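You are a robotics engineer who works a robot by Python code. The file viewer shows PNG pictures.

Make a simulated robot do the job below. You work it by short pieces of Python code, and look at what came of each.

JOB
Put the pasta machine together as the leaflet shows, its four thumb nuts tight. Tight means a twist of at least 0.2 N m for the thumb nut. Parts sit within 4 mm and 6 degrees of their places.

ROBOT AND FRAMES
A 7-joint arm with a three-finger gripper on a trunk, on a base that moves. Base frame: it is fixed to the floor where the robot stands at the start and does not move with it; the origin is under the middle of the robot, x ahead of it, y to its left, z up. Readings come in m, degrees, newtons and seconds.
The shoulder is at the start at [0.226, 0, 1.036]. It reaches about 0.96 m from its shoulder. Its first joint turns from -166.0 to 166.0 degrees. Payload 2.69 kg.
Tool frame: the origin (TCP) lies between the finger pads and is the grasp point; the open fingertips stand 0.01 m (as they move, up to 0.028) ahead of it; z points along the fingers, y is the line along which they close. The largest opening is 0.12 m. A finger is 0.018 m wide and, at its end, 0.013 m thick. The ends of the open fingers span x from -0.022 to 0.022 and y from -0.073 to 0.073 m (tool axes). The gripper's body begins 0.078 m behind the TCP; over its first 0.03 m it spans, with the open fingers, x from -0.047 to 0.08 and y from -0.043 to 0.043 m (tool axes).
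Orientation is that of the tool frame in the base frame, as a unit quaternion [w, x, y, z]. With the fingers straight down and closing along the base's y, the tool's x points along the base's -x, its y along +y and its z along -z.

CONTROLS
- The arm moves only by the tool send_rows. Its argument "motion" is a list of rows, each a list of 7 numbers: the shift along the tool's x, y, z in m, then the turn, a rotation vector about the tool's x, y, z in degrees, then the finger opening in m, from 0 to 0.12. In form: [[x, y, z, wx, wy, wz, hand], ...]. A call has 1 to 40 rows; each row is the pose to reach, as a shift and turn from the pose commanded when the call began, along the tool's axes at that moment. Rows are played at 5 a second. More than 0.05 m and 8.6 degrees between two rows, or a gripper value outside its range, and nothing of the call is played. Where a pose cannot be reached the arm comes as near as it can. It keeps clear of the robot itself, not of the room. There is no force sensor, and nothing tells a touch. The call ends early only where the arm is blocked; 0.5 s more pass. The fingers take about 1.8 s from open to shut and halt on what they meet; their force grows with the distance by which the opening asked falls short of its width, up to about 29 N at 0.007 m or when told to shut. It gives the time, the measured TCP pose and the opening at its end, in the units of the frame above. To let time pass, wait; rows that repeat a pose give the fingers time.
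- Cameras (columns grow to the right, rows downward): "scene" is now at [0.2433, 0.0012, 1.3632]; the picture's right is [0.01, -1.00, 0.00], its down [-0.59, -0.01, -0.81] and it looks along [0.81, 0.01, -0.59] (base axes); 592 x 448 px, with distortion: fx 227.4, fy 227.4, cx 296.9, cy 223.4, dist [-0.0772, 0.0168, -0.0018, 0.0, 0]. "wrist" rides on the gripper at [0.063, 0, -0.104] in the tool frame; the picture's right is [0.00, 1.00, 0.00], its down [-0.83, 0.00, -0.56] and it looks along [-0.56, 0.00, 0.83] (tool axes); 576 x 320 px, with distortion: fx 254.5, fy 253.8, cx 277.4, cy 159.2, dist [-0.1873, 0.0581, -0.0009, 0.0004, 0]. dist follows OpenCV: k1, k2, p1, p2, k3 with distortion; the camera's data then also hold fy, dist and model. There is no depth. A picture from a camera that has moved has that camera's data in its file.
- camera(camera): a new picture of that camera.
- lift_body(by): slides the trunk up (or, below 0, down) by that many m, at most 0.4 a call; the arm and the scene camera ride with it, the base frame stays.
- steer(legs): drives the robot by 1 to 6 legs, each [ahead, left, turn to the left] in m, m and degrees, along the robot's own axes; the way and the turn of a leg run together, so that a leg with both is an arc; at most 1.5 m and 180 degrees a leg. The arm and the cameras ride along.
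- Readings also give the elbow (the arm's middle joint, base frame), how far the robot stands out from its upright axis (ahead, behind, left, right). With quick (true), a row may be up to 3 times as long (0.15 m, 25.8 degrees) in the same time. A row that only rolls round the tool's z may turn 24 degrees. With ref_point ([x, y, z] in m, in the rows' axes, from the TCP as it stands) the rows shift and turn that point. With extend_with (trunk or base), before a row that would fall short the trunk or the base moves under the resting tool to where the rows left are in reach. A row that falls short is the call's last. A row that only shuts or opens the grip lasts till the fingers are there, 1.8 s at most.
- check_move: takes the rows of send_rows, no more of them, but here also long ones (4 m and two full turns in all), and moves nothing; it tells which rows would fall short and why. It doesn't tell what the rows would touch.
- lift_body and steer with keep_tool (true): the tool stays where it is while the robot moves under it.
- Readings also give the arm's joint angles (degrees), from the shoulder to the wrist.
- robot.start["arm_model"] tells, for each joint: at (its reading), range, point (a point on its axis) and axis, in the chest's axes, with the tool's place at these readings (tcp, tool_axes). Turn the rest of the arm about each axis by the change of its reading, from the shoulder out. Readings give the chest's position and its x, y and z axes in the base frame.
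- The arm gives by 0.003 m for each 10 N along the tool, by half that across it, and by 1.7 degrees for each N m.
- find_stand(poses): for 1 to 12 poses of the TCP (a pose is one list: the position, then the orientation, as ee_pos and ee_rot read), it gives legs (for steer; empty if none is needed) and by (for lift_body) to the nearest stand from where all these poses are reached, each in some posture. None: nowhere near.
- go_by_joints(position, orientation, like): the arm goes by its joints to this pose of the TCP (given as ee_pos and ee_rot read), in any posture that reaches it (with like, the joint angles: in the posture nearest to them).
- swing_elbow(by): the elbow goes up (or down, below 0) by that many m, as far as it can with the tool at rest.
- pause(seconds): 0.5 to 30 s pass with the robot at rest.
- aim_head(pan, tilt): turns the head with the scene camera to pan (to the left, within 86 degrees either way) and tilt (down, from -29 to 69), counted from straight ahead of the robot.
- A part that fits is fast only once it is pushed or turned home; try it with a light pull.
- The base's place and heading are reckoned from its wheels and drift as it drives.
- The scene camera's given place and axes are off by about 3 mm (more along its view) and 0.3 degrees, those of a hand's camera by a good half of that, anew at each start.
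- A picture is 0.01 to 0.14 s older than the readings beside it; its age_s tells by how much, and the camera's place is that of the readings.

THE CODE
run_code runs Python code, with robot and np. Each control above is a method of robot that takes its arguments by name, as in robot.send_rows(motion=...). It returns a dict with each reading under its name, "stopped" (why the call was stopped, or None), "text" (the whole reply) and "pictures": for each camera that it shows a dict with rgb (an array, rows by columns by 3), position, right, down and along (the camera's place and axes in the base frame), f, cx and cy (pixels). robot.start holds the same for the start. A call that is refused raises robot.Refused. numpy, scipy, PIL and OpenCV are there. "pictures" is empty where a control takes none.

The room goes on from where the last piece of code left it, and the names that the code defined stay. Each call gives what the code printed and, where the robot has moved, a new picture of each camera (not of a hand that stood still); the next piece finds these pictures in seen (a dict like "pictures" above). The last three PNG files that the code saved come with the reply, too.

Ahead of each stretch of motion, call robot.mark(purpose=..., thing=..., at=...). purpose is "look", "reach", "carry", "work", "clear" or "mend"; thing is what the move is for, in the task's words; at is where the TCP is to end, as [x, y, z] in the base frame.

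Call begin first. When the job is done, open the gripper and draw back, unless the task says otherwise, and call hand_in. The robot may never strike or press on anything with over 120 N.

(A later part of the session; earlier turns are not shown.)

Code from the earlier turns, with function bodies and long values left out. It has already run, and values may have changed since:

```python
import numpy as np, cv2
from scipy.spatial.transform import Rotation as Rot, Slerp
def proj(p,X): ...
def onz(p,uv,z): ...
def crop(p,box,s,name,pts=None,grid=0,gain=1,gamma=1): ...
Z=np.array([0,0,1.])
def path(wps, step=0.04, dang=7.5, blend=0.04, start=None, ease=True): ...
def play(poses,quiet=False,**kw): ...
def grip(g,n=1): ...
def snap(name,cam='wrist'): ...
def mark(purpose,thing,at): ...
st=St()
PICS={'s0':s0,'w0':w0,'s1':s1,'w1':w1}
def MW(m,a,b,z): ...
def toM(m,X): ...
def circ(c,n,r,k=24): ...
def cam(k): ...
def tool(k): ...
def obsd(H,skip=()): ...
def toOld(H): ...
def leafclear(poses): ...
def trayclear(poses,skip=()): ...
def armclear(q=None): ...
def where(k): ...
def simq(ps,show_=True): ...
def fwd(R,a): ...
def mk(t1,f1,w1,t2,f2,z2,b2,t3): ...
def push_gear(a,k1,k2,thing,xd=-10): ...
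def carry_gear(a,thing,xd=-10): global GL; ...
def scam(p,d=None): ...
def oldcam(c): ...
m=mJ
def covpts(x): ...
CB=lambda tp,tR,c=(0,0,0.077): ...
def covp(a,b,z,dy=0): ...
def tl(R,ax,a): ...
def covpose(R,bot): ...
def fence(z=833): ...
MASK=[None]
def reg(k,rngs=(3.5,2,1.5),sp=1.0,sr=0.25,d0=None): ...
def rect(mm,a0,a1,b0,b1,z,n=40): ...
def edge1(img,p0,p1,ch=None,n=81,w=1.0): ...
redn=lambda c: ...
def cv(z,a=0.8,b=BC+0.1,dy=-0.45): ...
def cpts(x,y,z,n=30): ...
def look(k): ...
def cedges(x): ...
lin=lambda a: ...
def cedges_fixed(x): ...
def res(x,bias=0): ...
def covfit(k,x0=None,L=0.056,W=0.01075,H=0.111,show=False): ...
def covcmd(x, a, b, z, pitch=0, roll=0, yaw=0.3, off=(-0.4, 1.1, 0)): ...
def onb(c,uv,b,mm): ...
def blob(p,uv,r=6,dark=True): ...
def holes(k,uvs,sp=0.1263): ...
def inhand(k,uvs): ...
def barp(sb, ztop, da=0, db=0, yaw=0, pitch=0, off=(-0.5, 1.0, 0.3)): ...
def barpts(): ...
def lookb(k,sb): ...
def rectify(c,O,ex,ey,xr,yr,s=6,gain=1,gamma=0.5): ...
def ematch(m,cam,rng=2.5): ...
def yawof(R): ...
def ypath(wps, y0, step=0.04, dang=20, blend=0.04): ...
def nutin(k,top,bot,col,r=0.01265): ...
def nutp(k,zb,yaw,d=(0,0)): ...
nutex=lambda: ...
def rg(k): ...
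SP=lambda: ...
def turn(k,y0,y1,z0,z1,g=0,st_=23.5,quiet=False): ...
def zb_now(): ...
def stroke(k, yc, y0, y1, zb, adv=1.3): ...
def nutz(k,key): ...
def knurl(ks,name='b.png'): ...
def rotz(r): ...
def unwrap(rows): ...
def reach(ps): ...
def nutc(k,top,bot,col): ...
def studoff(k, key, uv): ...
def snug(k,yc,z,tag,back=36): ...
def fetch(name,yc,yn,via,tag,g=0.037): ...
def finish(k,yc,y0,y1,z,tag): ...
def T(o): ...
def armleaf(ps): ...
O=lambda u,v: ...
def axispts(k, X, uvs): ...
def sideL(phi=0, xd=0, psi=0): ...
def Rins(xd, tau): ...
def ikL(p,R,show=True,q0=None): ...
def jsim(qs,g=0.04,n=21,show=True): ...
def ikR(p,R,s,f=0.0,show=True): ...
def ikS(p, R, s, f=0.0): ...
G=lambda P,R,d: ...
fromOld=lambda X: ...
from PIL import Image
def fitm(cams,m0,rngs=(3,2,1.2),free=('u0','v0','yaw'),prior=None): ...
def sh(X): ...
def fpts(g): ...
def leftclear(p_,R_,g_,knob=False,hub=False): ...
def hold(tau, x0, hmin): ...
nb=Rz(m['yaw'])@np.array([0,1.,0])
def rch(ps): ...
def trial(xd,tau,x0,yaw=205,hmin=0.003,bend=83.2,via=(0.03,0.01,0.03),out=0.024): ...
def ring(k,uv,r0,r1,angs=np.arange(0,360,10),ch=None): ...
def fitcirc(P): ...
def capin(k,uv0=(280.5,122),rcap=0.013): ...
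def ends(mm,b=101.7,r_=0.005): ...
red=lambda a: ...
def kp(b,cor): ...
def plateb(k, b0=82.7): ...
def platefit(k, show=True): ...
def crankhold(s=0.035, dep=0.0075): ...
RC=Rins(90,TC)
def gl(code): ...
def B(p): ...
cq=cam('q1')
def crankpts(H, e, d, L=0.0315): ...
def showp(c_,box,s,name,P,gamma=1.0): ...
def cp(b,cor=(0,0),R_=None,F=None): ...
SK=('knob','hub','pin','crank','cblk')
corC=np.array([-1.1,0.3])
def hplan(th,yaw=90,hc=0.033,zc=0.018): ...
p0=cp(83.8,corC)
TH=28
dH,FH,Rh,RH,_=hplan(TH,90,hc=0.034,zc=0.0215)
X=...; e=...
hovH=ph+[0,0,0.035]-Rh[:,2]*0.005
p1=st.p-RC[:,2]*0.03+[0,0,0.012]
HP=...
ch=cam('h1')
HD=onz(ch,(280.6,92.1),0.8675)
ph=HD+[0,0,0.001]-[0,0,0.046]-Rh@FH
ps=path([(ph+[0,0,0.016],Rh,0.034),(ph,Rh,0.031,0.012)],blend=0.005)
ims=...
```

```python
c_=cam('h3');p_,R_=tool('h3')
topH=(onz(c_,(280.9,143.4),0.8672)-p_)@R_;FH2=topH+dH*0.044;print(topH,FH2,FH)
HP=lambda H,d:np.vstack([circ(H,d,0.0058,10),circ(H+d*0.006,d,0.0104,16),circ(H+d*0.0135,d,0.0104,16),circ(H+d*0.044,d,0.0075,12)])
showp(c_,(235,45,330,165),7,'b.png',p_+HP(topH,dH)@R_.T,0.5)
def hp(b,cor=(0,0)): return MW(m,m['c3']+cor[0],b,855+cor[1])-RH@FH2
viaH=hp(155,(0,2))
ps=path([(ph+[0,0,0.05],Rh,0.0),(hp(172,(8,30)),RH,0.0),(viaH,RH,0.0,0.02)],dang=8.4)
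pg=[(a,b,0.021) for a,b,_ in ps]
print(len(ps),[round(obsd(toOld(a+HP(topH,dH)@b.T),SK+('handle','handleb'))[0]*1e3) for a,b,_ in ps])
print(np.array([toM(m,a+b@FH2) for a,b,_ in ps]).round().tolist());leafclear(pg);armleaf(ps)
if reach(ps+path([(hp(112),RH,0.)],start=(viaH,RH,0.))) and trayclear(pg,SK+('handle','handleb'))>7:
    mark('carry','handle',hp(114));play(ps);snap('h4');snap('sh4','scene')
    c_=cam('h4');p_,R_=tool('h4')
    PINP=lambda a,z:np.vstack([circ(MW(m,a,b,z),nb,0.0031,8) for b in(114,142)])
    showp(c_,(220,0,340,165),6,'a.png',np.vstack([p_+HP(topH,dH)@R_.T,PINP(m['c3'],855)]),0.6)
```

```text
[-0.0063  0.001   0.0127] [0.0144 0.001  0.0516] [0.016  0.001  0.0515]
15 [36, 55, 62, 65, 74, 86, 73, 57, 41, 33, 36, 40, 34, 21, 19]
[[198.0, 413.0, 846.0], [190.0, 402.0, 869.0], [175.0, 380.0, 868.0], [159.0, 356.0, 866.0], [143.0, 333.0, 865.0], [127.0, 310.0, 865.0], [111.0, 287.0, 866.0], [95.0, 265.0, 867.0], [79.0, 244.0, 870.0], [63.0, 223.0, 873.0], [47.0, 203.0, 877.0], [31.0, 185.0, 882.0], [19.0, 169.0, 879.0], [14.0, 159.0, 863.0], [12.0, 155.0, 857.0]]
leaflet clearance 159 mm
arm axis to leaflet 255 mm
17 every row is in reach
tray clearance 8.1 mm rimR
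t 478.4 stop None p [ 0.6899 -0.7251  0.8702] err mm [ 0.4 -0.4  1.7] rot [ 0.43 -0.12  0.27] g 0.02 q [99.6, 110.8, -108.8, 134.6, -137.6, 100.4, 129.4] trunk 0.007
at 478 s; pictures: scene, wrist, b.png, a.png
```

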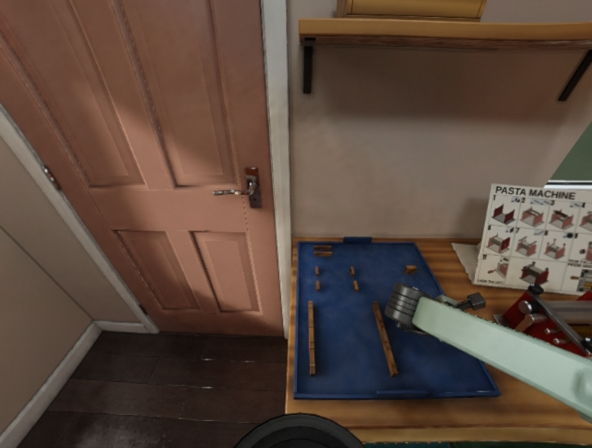

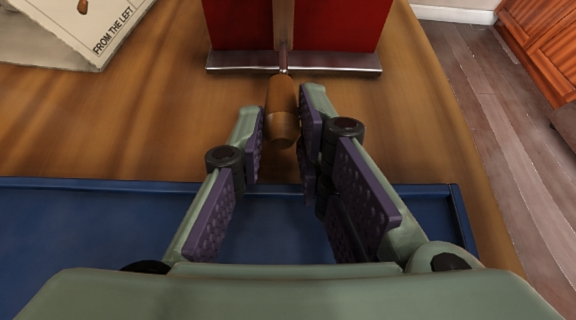

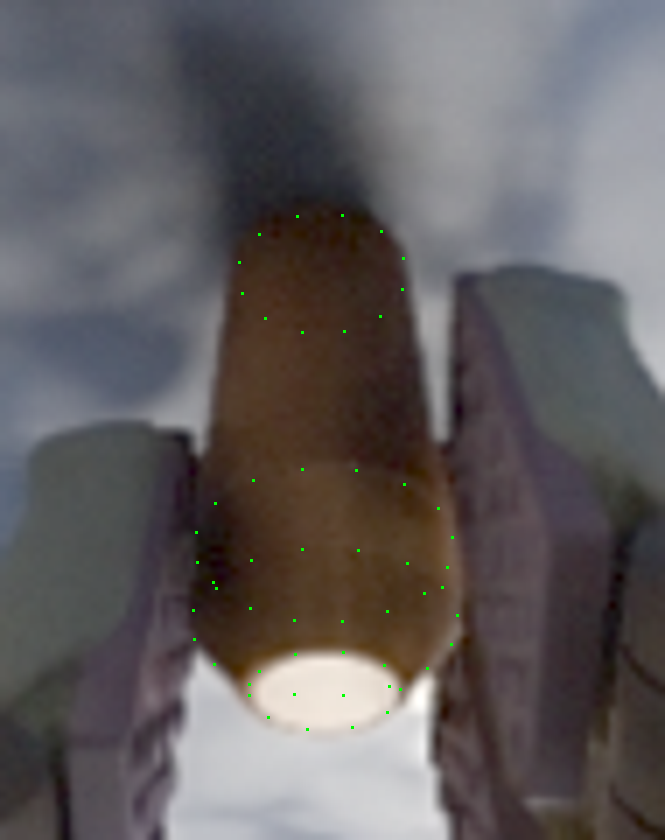

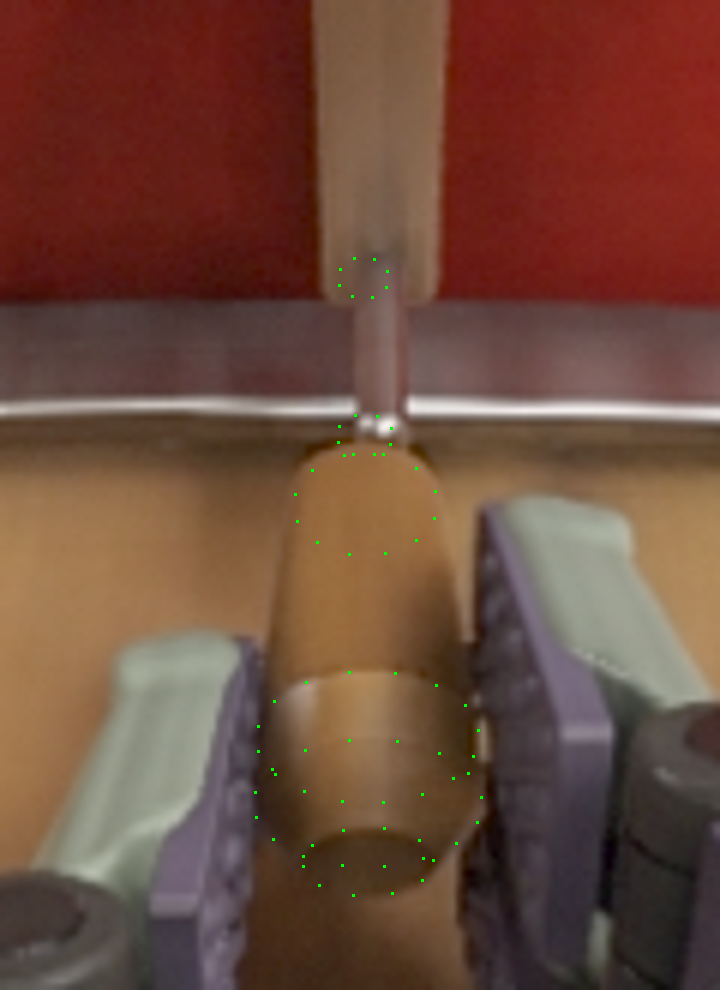

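```python
MASK[0]=lambda uv,c:(uv[:,0]>268)&(uv[:,0]<298)|(uv[:,1]>78)&(uv[:,0]>222)&(uv[:,0]<360)
xh=platefit('h4')
ims=[showp(cam('q9'),(185,135,405,205),6,None,None,0.6),showp(cam('h4'),(185,20,405,90),6,None,None,0.6)]
Image.fromarray(np.vstack([np.array(i) for i in ims])).save('a.png')
ims=[showp(cam('q9'),(262,145,298,205),14,None,None,0.7),showp(cam('h4'),(265,32,301,92),14,None,None,0.7)]
Image.fromarray(np.hstack([np.array(i) for i in ims])).save('b.png')
```

```text
h4 plate shift a,b,z,roll [-0.85  0.49  0.94  0.13] {'f': 7, 'r': 7, 't': 0, 'b': 12} mad 0.11 ee-cmd [ 0.4 -0.4  1.7]
at 478 s; pictures: a.png, b.png
```

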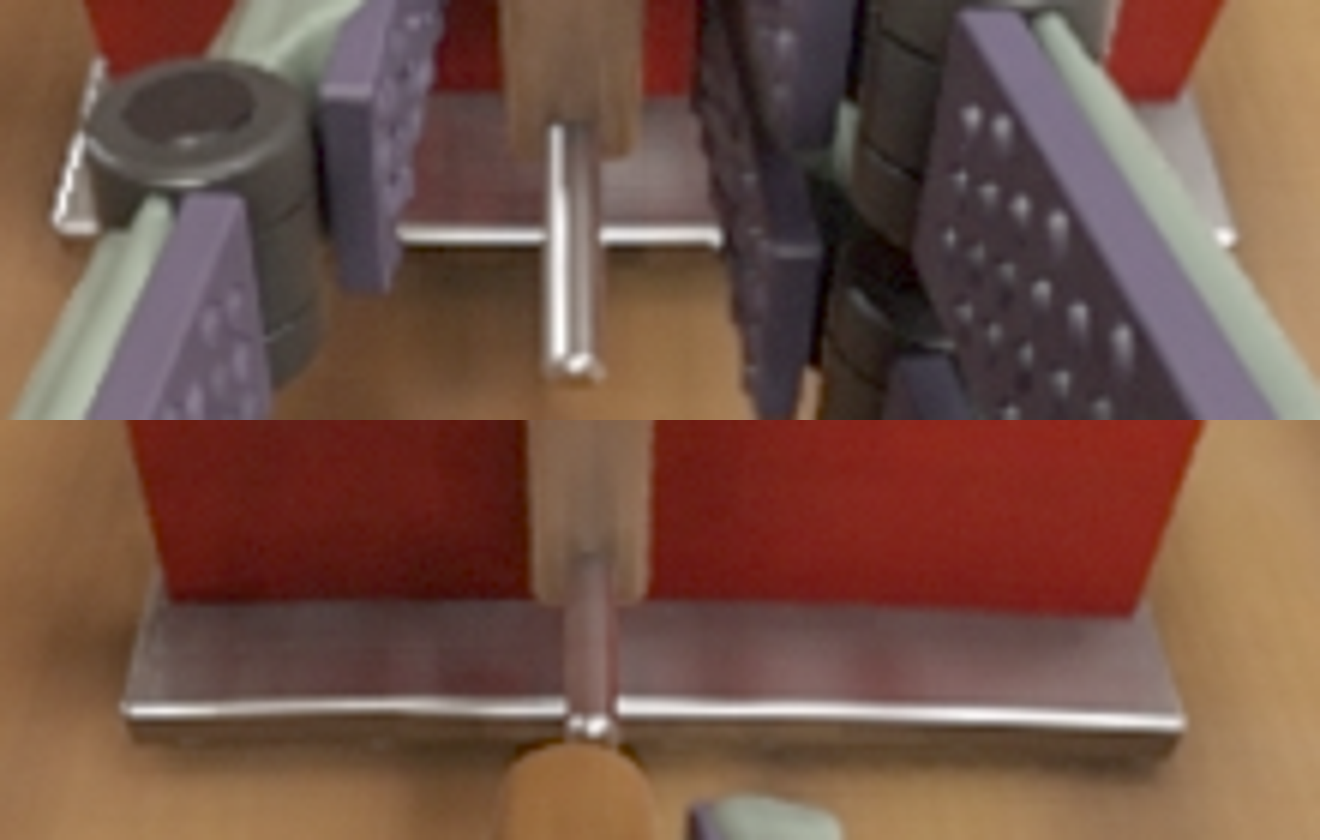

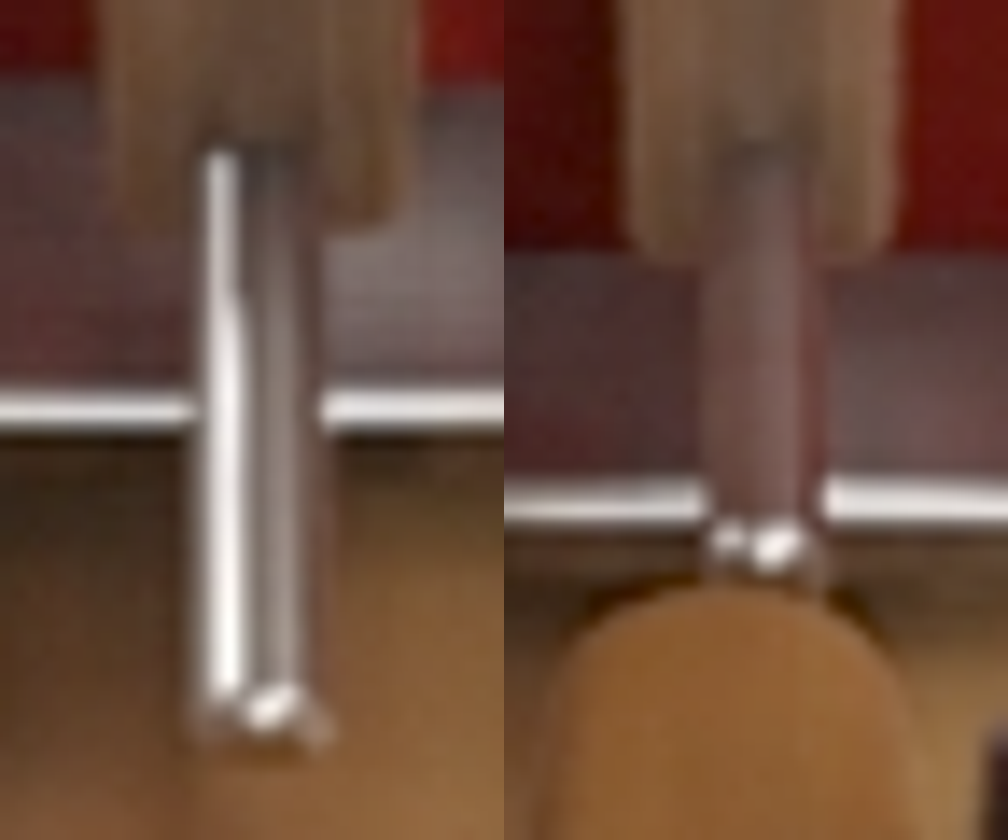

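```python
for k,uv in(('q9',(279.9,195.0)),('h4',(283.1,70.6))):
    print(k,[onb(cam(k),uv,b,m).round(1).tolist() for b in(139,141,143)],toM(m,cam(k)['position']).round(1))
for k,uv in(('q9',(280,161.3)),('h4',(283.1,50.5))):
    print('arm end',k,[onb(cam(k),uv,b,m).round(1).tolist() for b in(110,112,114)])
for k,uv in(('q9',(280,173.8)),('h4',(283.1,67.3))):
    print('base edge',k,toM(m,onz(cam(k),uv,0.8268)).round(1))
for k,uv in(('q9',(292,150.7)),('h4',(292,49.8))):
    print('plate foot',k,toM(m,onz(cam(k),uv,0.8272)).round(1))
# the crank on the tray, seen from above: hub to pin
print(np.linalg.norm((onz(cq,(280.7,31.8),0.8551)-onz(cq,(278.9,137.8),0.883))[:2]),np.linalg.norm((onz(cq,(280.7,31.8),0.8551)-onz(cq,(279.5,110.4),0.854))[:2]))
print(onz(cq,(278.9,137.8),0.883),onz(cq,(278.9,137.8),0.881),onz(cq,(279.5,110.4),0.854),onz(cq,(279.3,115.5),0.854))
```

```text
q9 [[10.7, 139.0, 852.5], [10.7, 141.0, 855.9], [10.8, 143.0, 859.4]] [ 12.5 213.9 981.8]
h4 [[10.1, 139.0, 853.6], [10.1, 141.0, 855.4], [10.2, 143.0, 857.2]] [ 14.1 270.7 973.1]
arm end q9 [[10.4, 110.0, 847.2], [10.4, 112.0, 849.8], [10.5, 114.0, 852.4]]
arm end h4 [[9.6, 110.0, 847.7], [9.7, 112.0, 849.3], [9.7, 114.0, 850.8]]
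base edge q9 [ 10.1 106.  826.8]
base edge h4 [  9.1 105.4 826.8]
plate foot q9 [  0.5  83.9 827.2]
plate foot h4 [  1.   82.6 827.2]
0.06350132613441786 0.06347755898968402
[ 0.9052 -0.6532  0.883 ] [ 0.903  -0.6532  0.881 ] [ 0.9052 -0.6537  0.854 ] [ 0.8999 -0.6536  0.854 ]
at 478 s; pictures: none, as the robot has not moved
```

```python
keys_=list(PICS);i0=keys_.index('R0');i1=keys_.index('A0')
H0=np.array([[0.979,-0.2625,0.8577],[0.9167,-0.2618,0.8856],[0.9167,-0.2618,0.8565]])
cand=[]
for k in keys_[i0:i1+1]:
    if PICS[k]['cam']!='wrist': continue
    c_=cam(k);v=H0-c_['position']
    if (v@c_['along']/np.linalg.norm(v,axis=1)).min()<0.6: continue
    q=proj(c_,H0)
    if (q[:,0]>5).all() and (q[:,0]<570).all() and (q[:,1]>3).all() and (q[:,1]<262).all():
        cand.append(k);print(k,c_['position'].round(3),q.round().tolist())
ims=[]
for k in cand[:12]:
    q=proj(cam(k),H0).mean(0).astype(int);x0=np.clip(q[0]-50,0,476);y0=np.clip(q[1]-50,0,220)
    ims.append(np.array(showp(cam(k),(x0,y0,x0+100,y0+100),4,None,H0,0.7)))
while len(ims)%4: ims.append(ims[0]*0)
Image.fromarray(np.vstack([np.hstack(ims[i:i+4]) for i in range(0,len(ims),4)])).save('a.png')
```

```text
T0 [ 0.776 -0.194  0.993] [[361.0, 256.0], [331.0, 252.0], [326.0, 221.0]]
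T2 [ 0.56  -0.603  1.131] [[508.0, 222.0], [534.0, 210.0], [519.0, 197.0]]
T10 [ 0.854 -0.227  0.991] [[488.0, 84.0], [415.0, 94.0], [391.0, 76.0]]
T11 [ 0.853 -0.229  0.964] [[533.0, 96.0], [454.0, 114.0], [417.0, 87.0]]
T12 [ 0.687 -0.606  1.13 ] [[526.0, 176.0], [565.0, 153.0], [543.0, 142.0]]
T20 [ 0.876 -0.119  0.992] [[352.0, 234.0], [280.0, 251.0], [280.0, 220.0]]
Za0 [ 0.621 -0.522  1.077] [[63.0, 234.0], [86.0, 249.0], [96.0, 234.0]]
T30 [ 1.076 -0.289  0.993] [[281.0, 171.0], [305.0, 260.0], [302.0, 229.0]]
T32 [ 0.69  -0.477  1.134] [[359.0, 231.0], [382.0, 219.0], [376.0, 205.0]]
T33 [ 0.691 -0.477  1.081] [[367.0, 257.0], [394.0, 248.0], [387.0, 231.0]]
Zb0 [ 0.749 -0.522  1.077] [[126.0, 231.0], [158.0, 248.0], [166.0, 231.0]]
Zb1 [ 0.74  -0.521  1.077] [[155.0, 246.0], [187.0, 259.0], [192.0, 242.0]]
A0 [ 0.746 -0.522  1.127] [[148.0, 212.0], [179.0, 224.0], [184.0, 210.0]]
at 478 s; pictures: a.png
```

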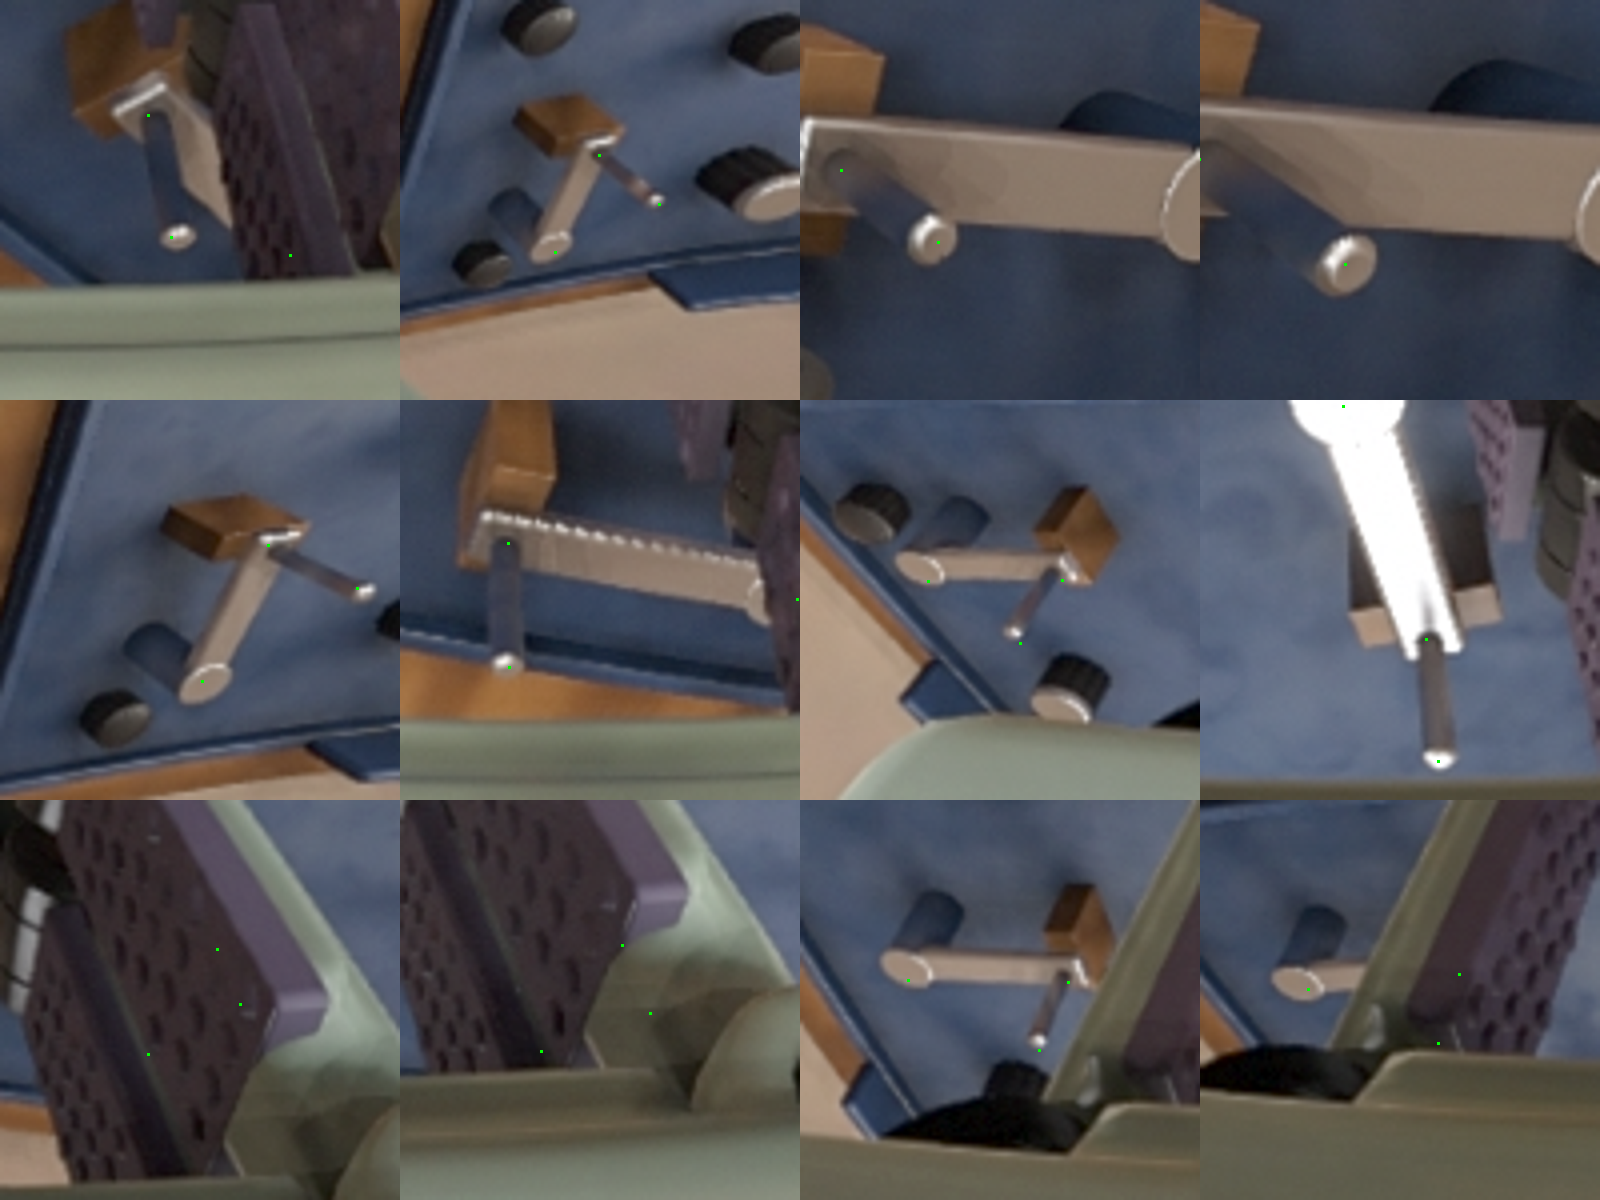

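```python
FH2=topH+dH*0.045
corH=np.array([-1.6,-1.7])
play([(hp(150,corH+[0.3,0.6]),RH,0.),(hp(146,corH),RH,0.),(hp(144,corH),RH,0.)]);snap('h5');xh5=platefit('h5')
c_=cam('h5');p_,R_=tool('h5')
showp(c_,(240,30,320,130),10,'a.png',np.vstack([p_+circ(FH2,dH,0.0075,16)@R_.T,p_+circ(FH2,dH,0.003,8)@R_.T,PINP(m['c3']-1.85,853.4)]),0.6)
```

```text
t 479.3 stop None p [ 0.6883 -0.7347  0.8665] err mm [0.5 0.  1.7] rot [ 0.43 -0.12  0.27] g 0.02 q [100.2, 110.6, -109.5, 133.6, -138.6, 99.0, 128.8] trunk 0.007
h5 plate shift a,b,z,roll [-1.56 -0.01  0.8   0.3 ] {'f': 7, 'r': 7, 't': 0, 'b': 13} mad 0.09 ee-cmd [0.5 0.  1.7]
at 479 s; pictures: scene, wrist, a.png
```

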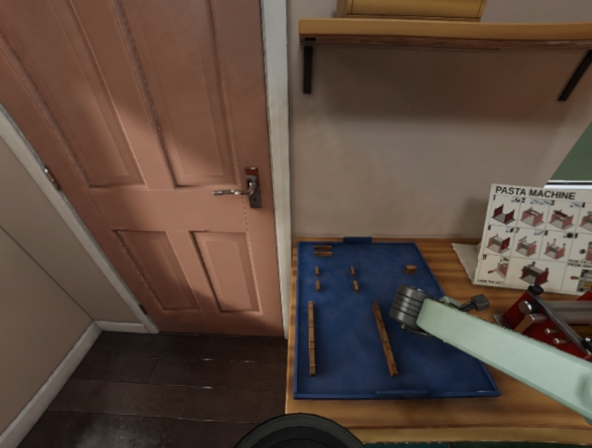

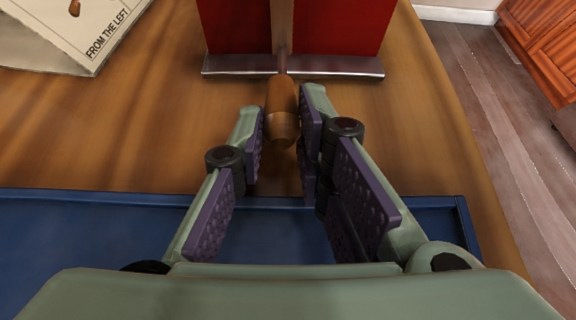

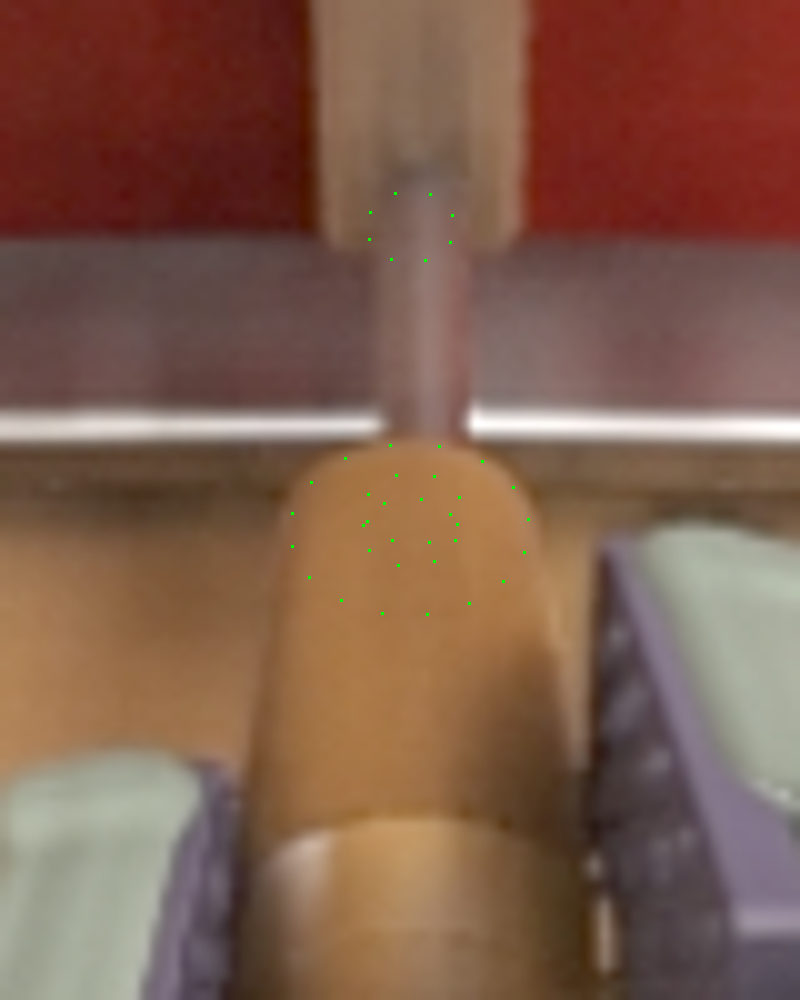

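```python
corH=np.array([-2.4,-1.4])
mark('work','handle',hp(114,corH))
play([(hp(b,corH),RH,0.) for b in(143,141.5,140,138.5,137)]);snap('h6');xh6=platefit('h6')
ims=[showp(cam(k),(245,20,320,160),7,None,None,0.6) for k in('h5','h6')]
Image.fromarray(np.hstack([np.array(i) for i in ims])).save('a.png')
```

```text
t 480.5 stop None p [ 0.6864 -0.7406  0.8666] err mm [-0.6  1.1  1.5] rot [ 0.38 -0.04  0.22] g 0.02 q [100.9, 110.7, -109.6, 133.0, -138.9, 98.0, 128.1] trunk 0.007
h6 plate shift a,b,z,roll [-0.77 -0.57  1.37  0.13] {'f': 8, 'r': 8, 't': 0, 'b': 13} mad 0.11 ee-cmd [-0.6  1.1  1.5]
at 480 s; pictures: scene, wrist, a.png
```

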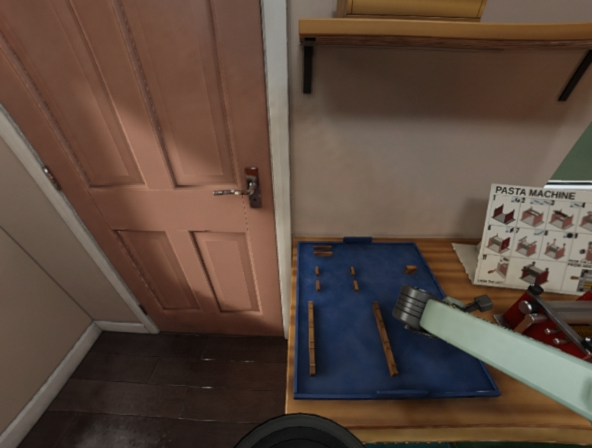

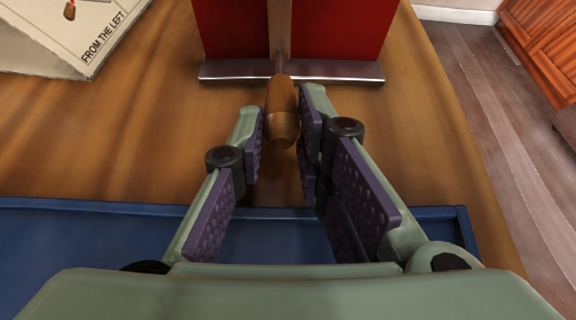

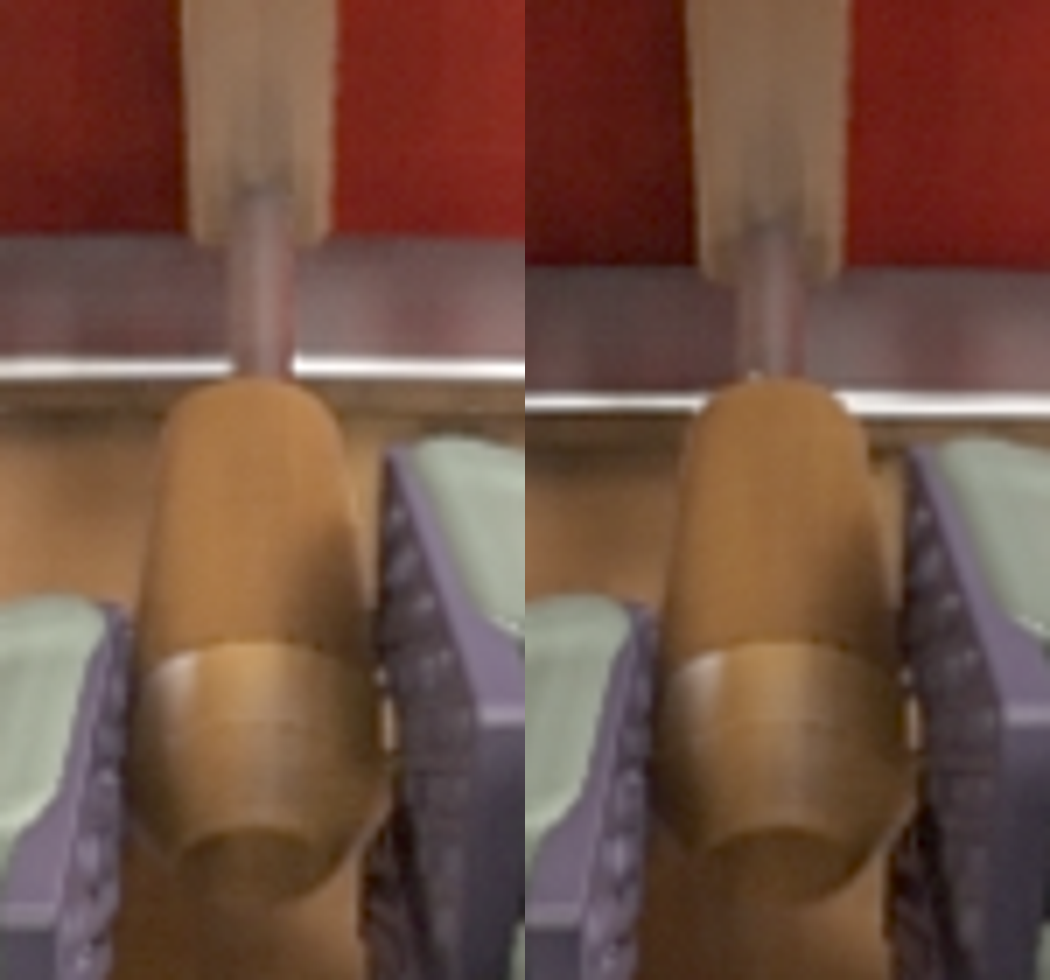

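```python
corH=np.array([-2.0,-1.1])
play([(hp(b,corH),RH,0.) for b in(134,130.5,127,123.5,120)]);snap('h7');xh7=platefit('h7')
ims=[showp(cam(k),(245,20,320,160),7,None,None,0.6) for k in('h6','h7')]
Image.fromarray(np.hstack([np.array(i) for i in ims])).save('a.png')
```

```text
t 481.7 stop None p [ 0.6881 -0.7521  0.8672] err mm [0.8 6.6 1.8] rot [ 0.44 -0.09  0.62] g 0.02 q [101.8, 110.8, -109.7, 131.6, -139.5, 95.8, 126.6] trunk 0.007
h7 plate shift a,b,z,roll [-1.98 -5.97 11.54  0.26] {'f': 10, 'r': 9, 't': 0, 'b': 0} mad 0.07 ee-cmd [0.8 6.6 1.8]
at 482 s; pictures: scene, wrist, a.png
```

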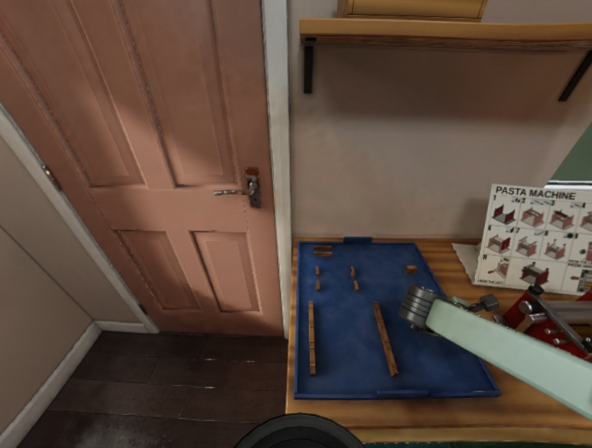

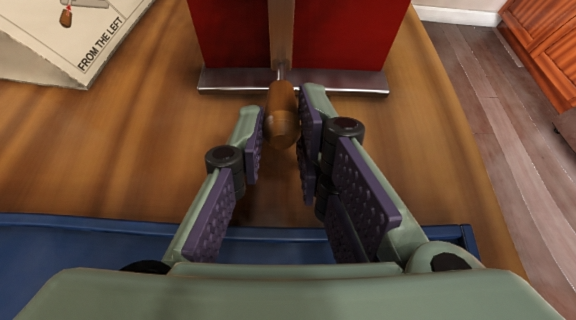

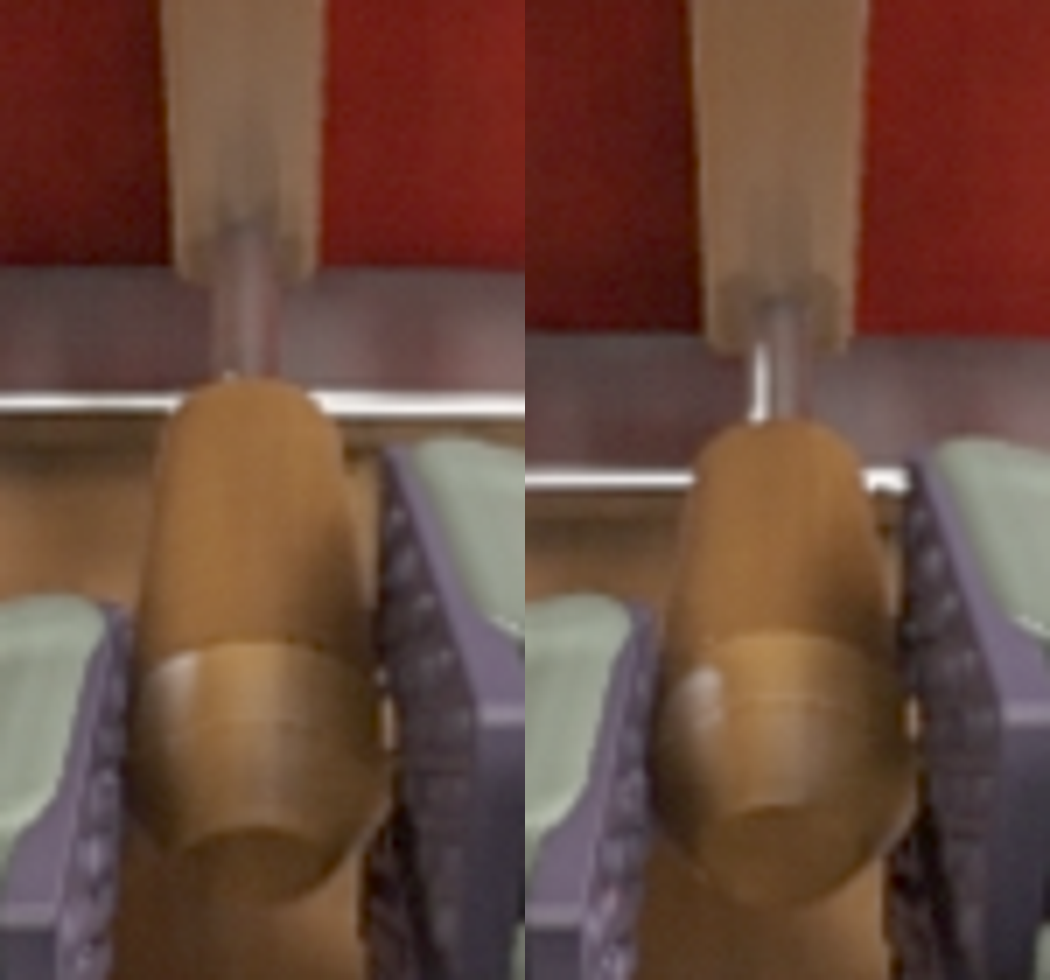

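```python
snap('sh7','scene')
ims=[showp(PICS[k],(482,285,562,365),8,None,None,0.6) for k in('sh4','sh7')]
Image.fromarray(np.hstack([np.array(i) for i in ims])).save('a.png')
ims=[showp(cam(k),(255,35,310,155),8,None,None,0.6) for k in('h5','h6','h7')]
Image.fromarray(np.hstack([np.array(i) for i in ims])).save('b.png')
for k,ya,yp,ye in(('h4',50.5,49.8,67.3),('h5',54.3,53.3,72.2),('h6',59.9,57.8,76.8),('h7',69.8,67.5,88.0)):
    c_=cam(k);pf=toM(m,onz(c_,(295,yp),0.8272));be=toM(m,onz(c_,(295,ye),0.8268))
    print(k,'plate foot b %.1f base edge b %.1f'%(pf[1],be[1]),'arm end b (z=849) %.1f'%toM(m,onz(c_,(281,ya),0.849))[1],'rel %.1f'%(toM(m,onz(c_,(281,ya),0.849))[1]-(pf[1]+be[1]-23)/2))
```

```text
h4 plate foot b 82.6 base edge b 105.3 arm end b (z=849) 111.7 rel 29.3
h5 plate foot b 82.1 base edge b 105.3 arm end b (z=849) 110.8 rel 28.6
h6 plate foot b 80.7 base edge b 103.3 arm end b (z=849) 109.6 rel 29.1
h7 plate foot b 75.5 base edge b 98.2 arm end b (z=849) 102.6 rel 27.2
at 482 s; pictures: a.png, b.png
```

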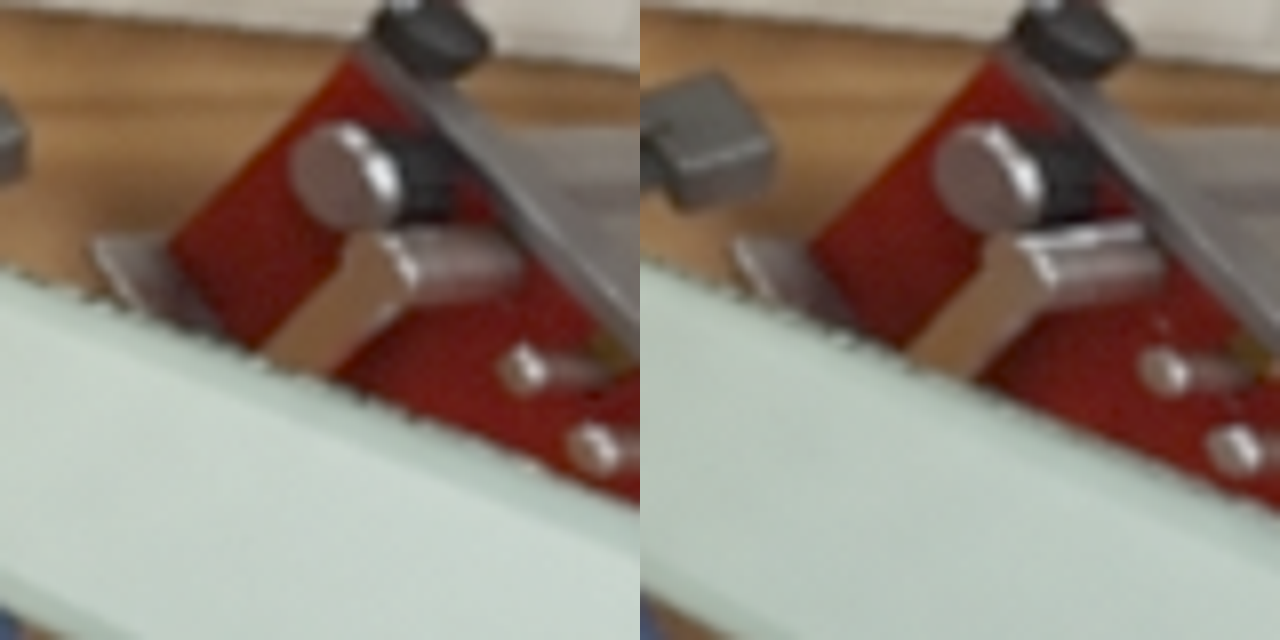

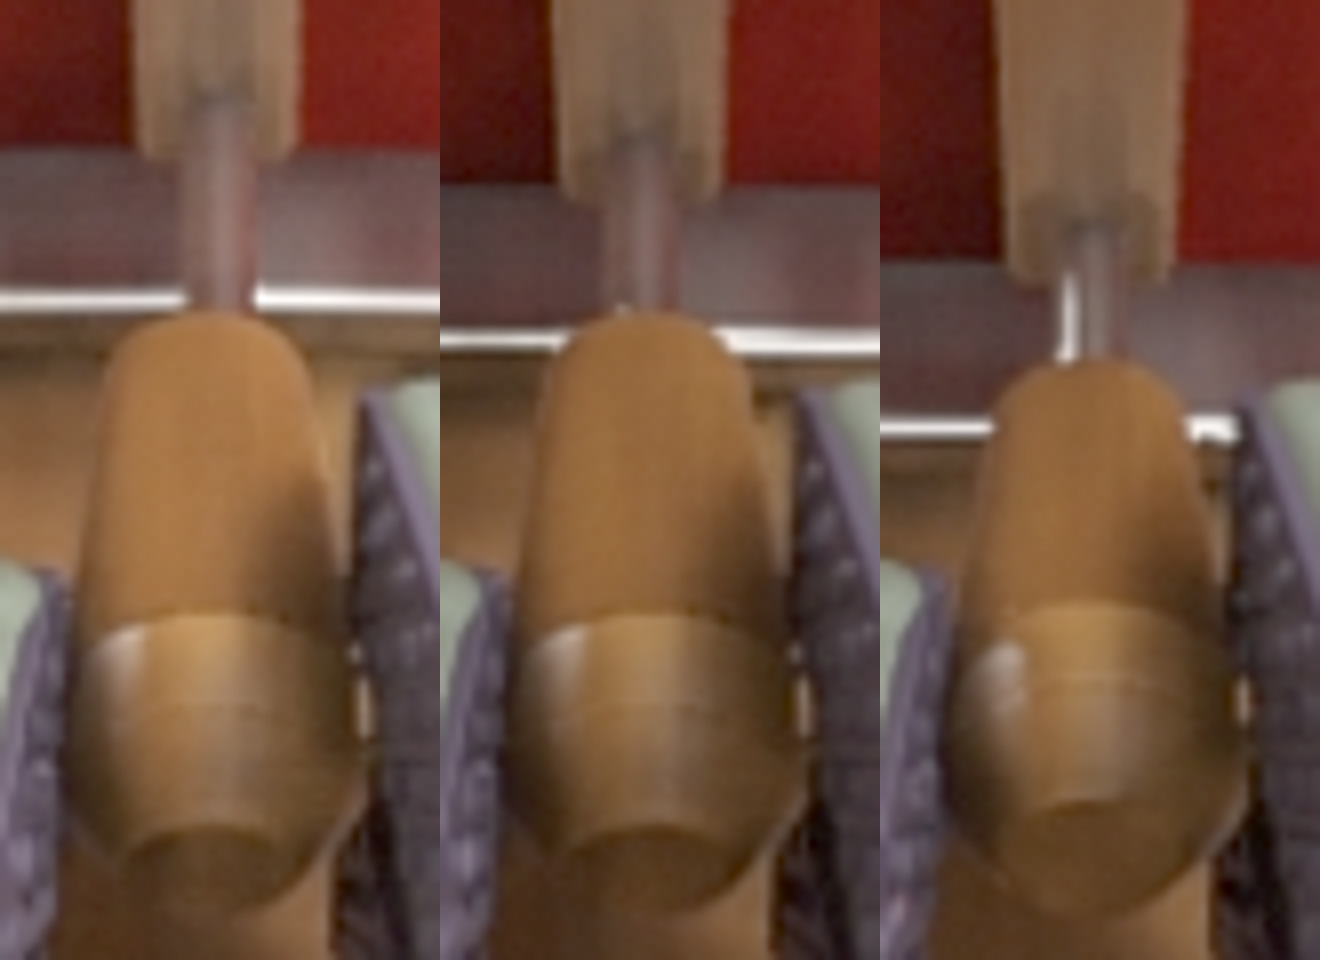

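```python
p_,R_=tool('h3');print('top in the world at the pick',p_+R_@topH)
rows=[(hp(b,(-2.2,z)),RH,0.) for b,z in((123.5,-1.8),(126,-3.2),(126.5,-4.8),(126.5,-6.0))]
print('low corner',(rows[-1][0]+fpts(0.02)@RH.T)[:,2].min());trayclear([(a,b,0.02) for a,b,_ in rows],SK+('handle','handleb'))
mark('mend','handle',rows[-1][0]);play(rows);snap('h8')
ims=[showp(cam(k),(255,35,310,155),8,None,None,0.6) for k in('h5','h7','h8')]
Image.fromarray(np.hstack([np.array(i) for i in ims])).save('b.png')
```

```text
top in the world at the pick [ 0.875  -0.519   0.8672]
low corner 0.8269805341884098
tray clearance 14.0 mm rimR
t 482.6 stop None p [ 0.6872 -0.7523  0.8657] err mm [-0.  -0.1  5.2] rot [-0.25 -0.19  0.39] g 0.02 q [101.2, 110.4, -110.6, 131.8, -140.7, 96.9, 127.5] trunk 0.007
at 483 s; pictures: scene, wrist, b.png
```

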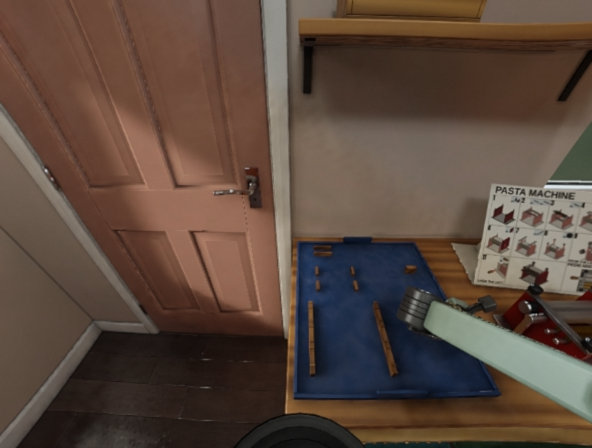

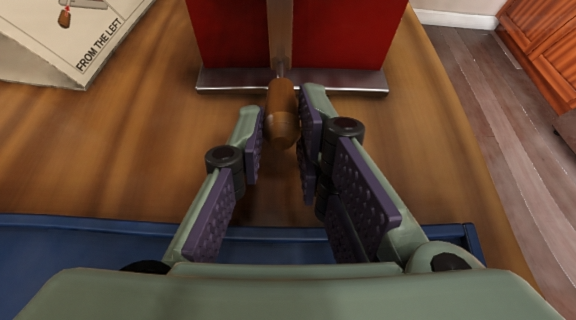

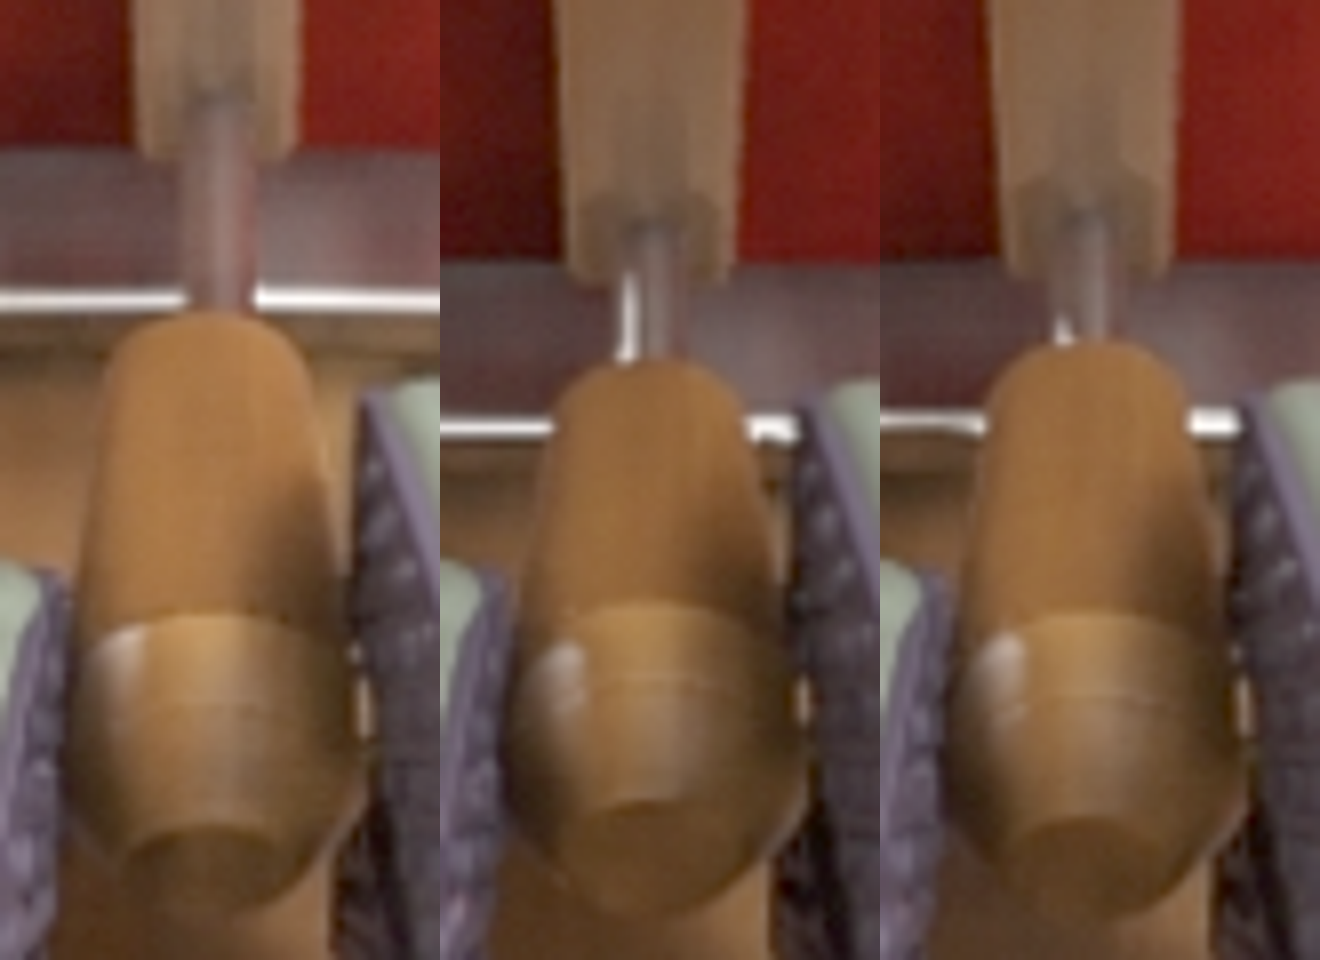

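```python
play([(hp(126.5,(-2.2,-6.0)),RH,0.018),(hp(126.5,(-2.2,-6.0)),RH,0.018)]);snap('h9')
ims=[showp(cam(k),(255,35,310,155),8,None,None,0.6) for k in('h5','h8','h9')]
Image.fromarray(np.hstack([np.array(i) for i in ims])).save('b.png')
```

```text
t 483.8 stop None p [ 0.6876 -0.7539  0.8619] err mm [ 0.5 -1.7  1.4] rot [ 0.02 -0.13  0.43] g 0.02 q [101.2, 110.3, -110.6, 131.7, -140.6, 96.6, 127.4] trunk 0.007
at 484 s; pictures: scene, wrist, b.png
```

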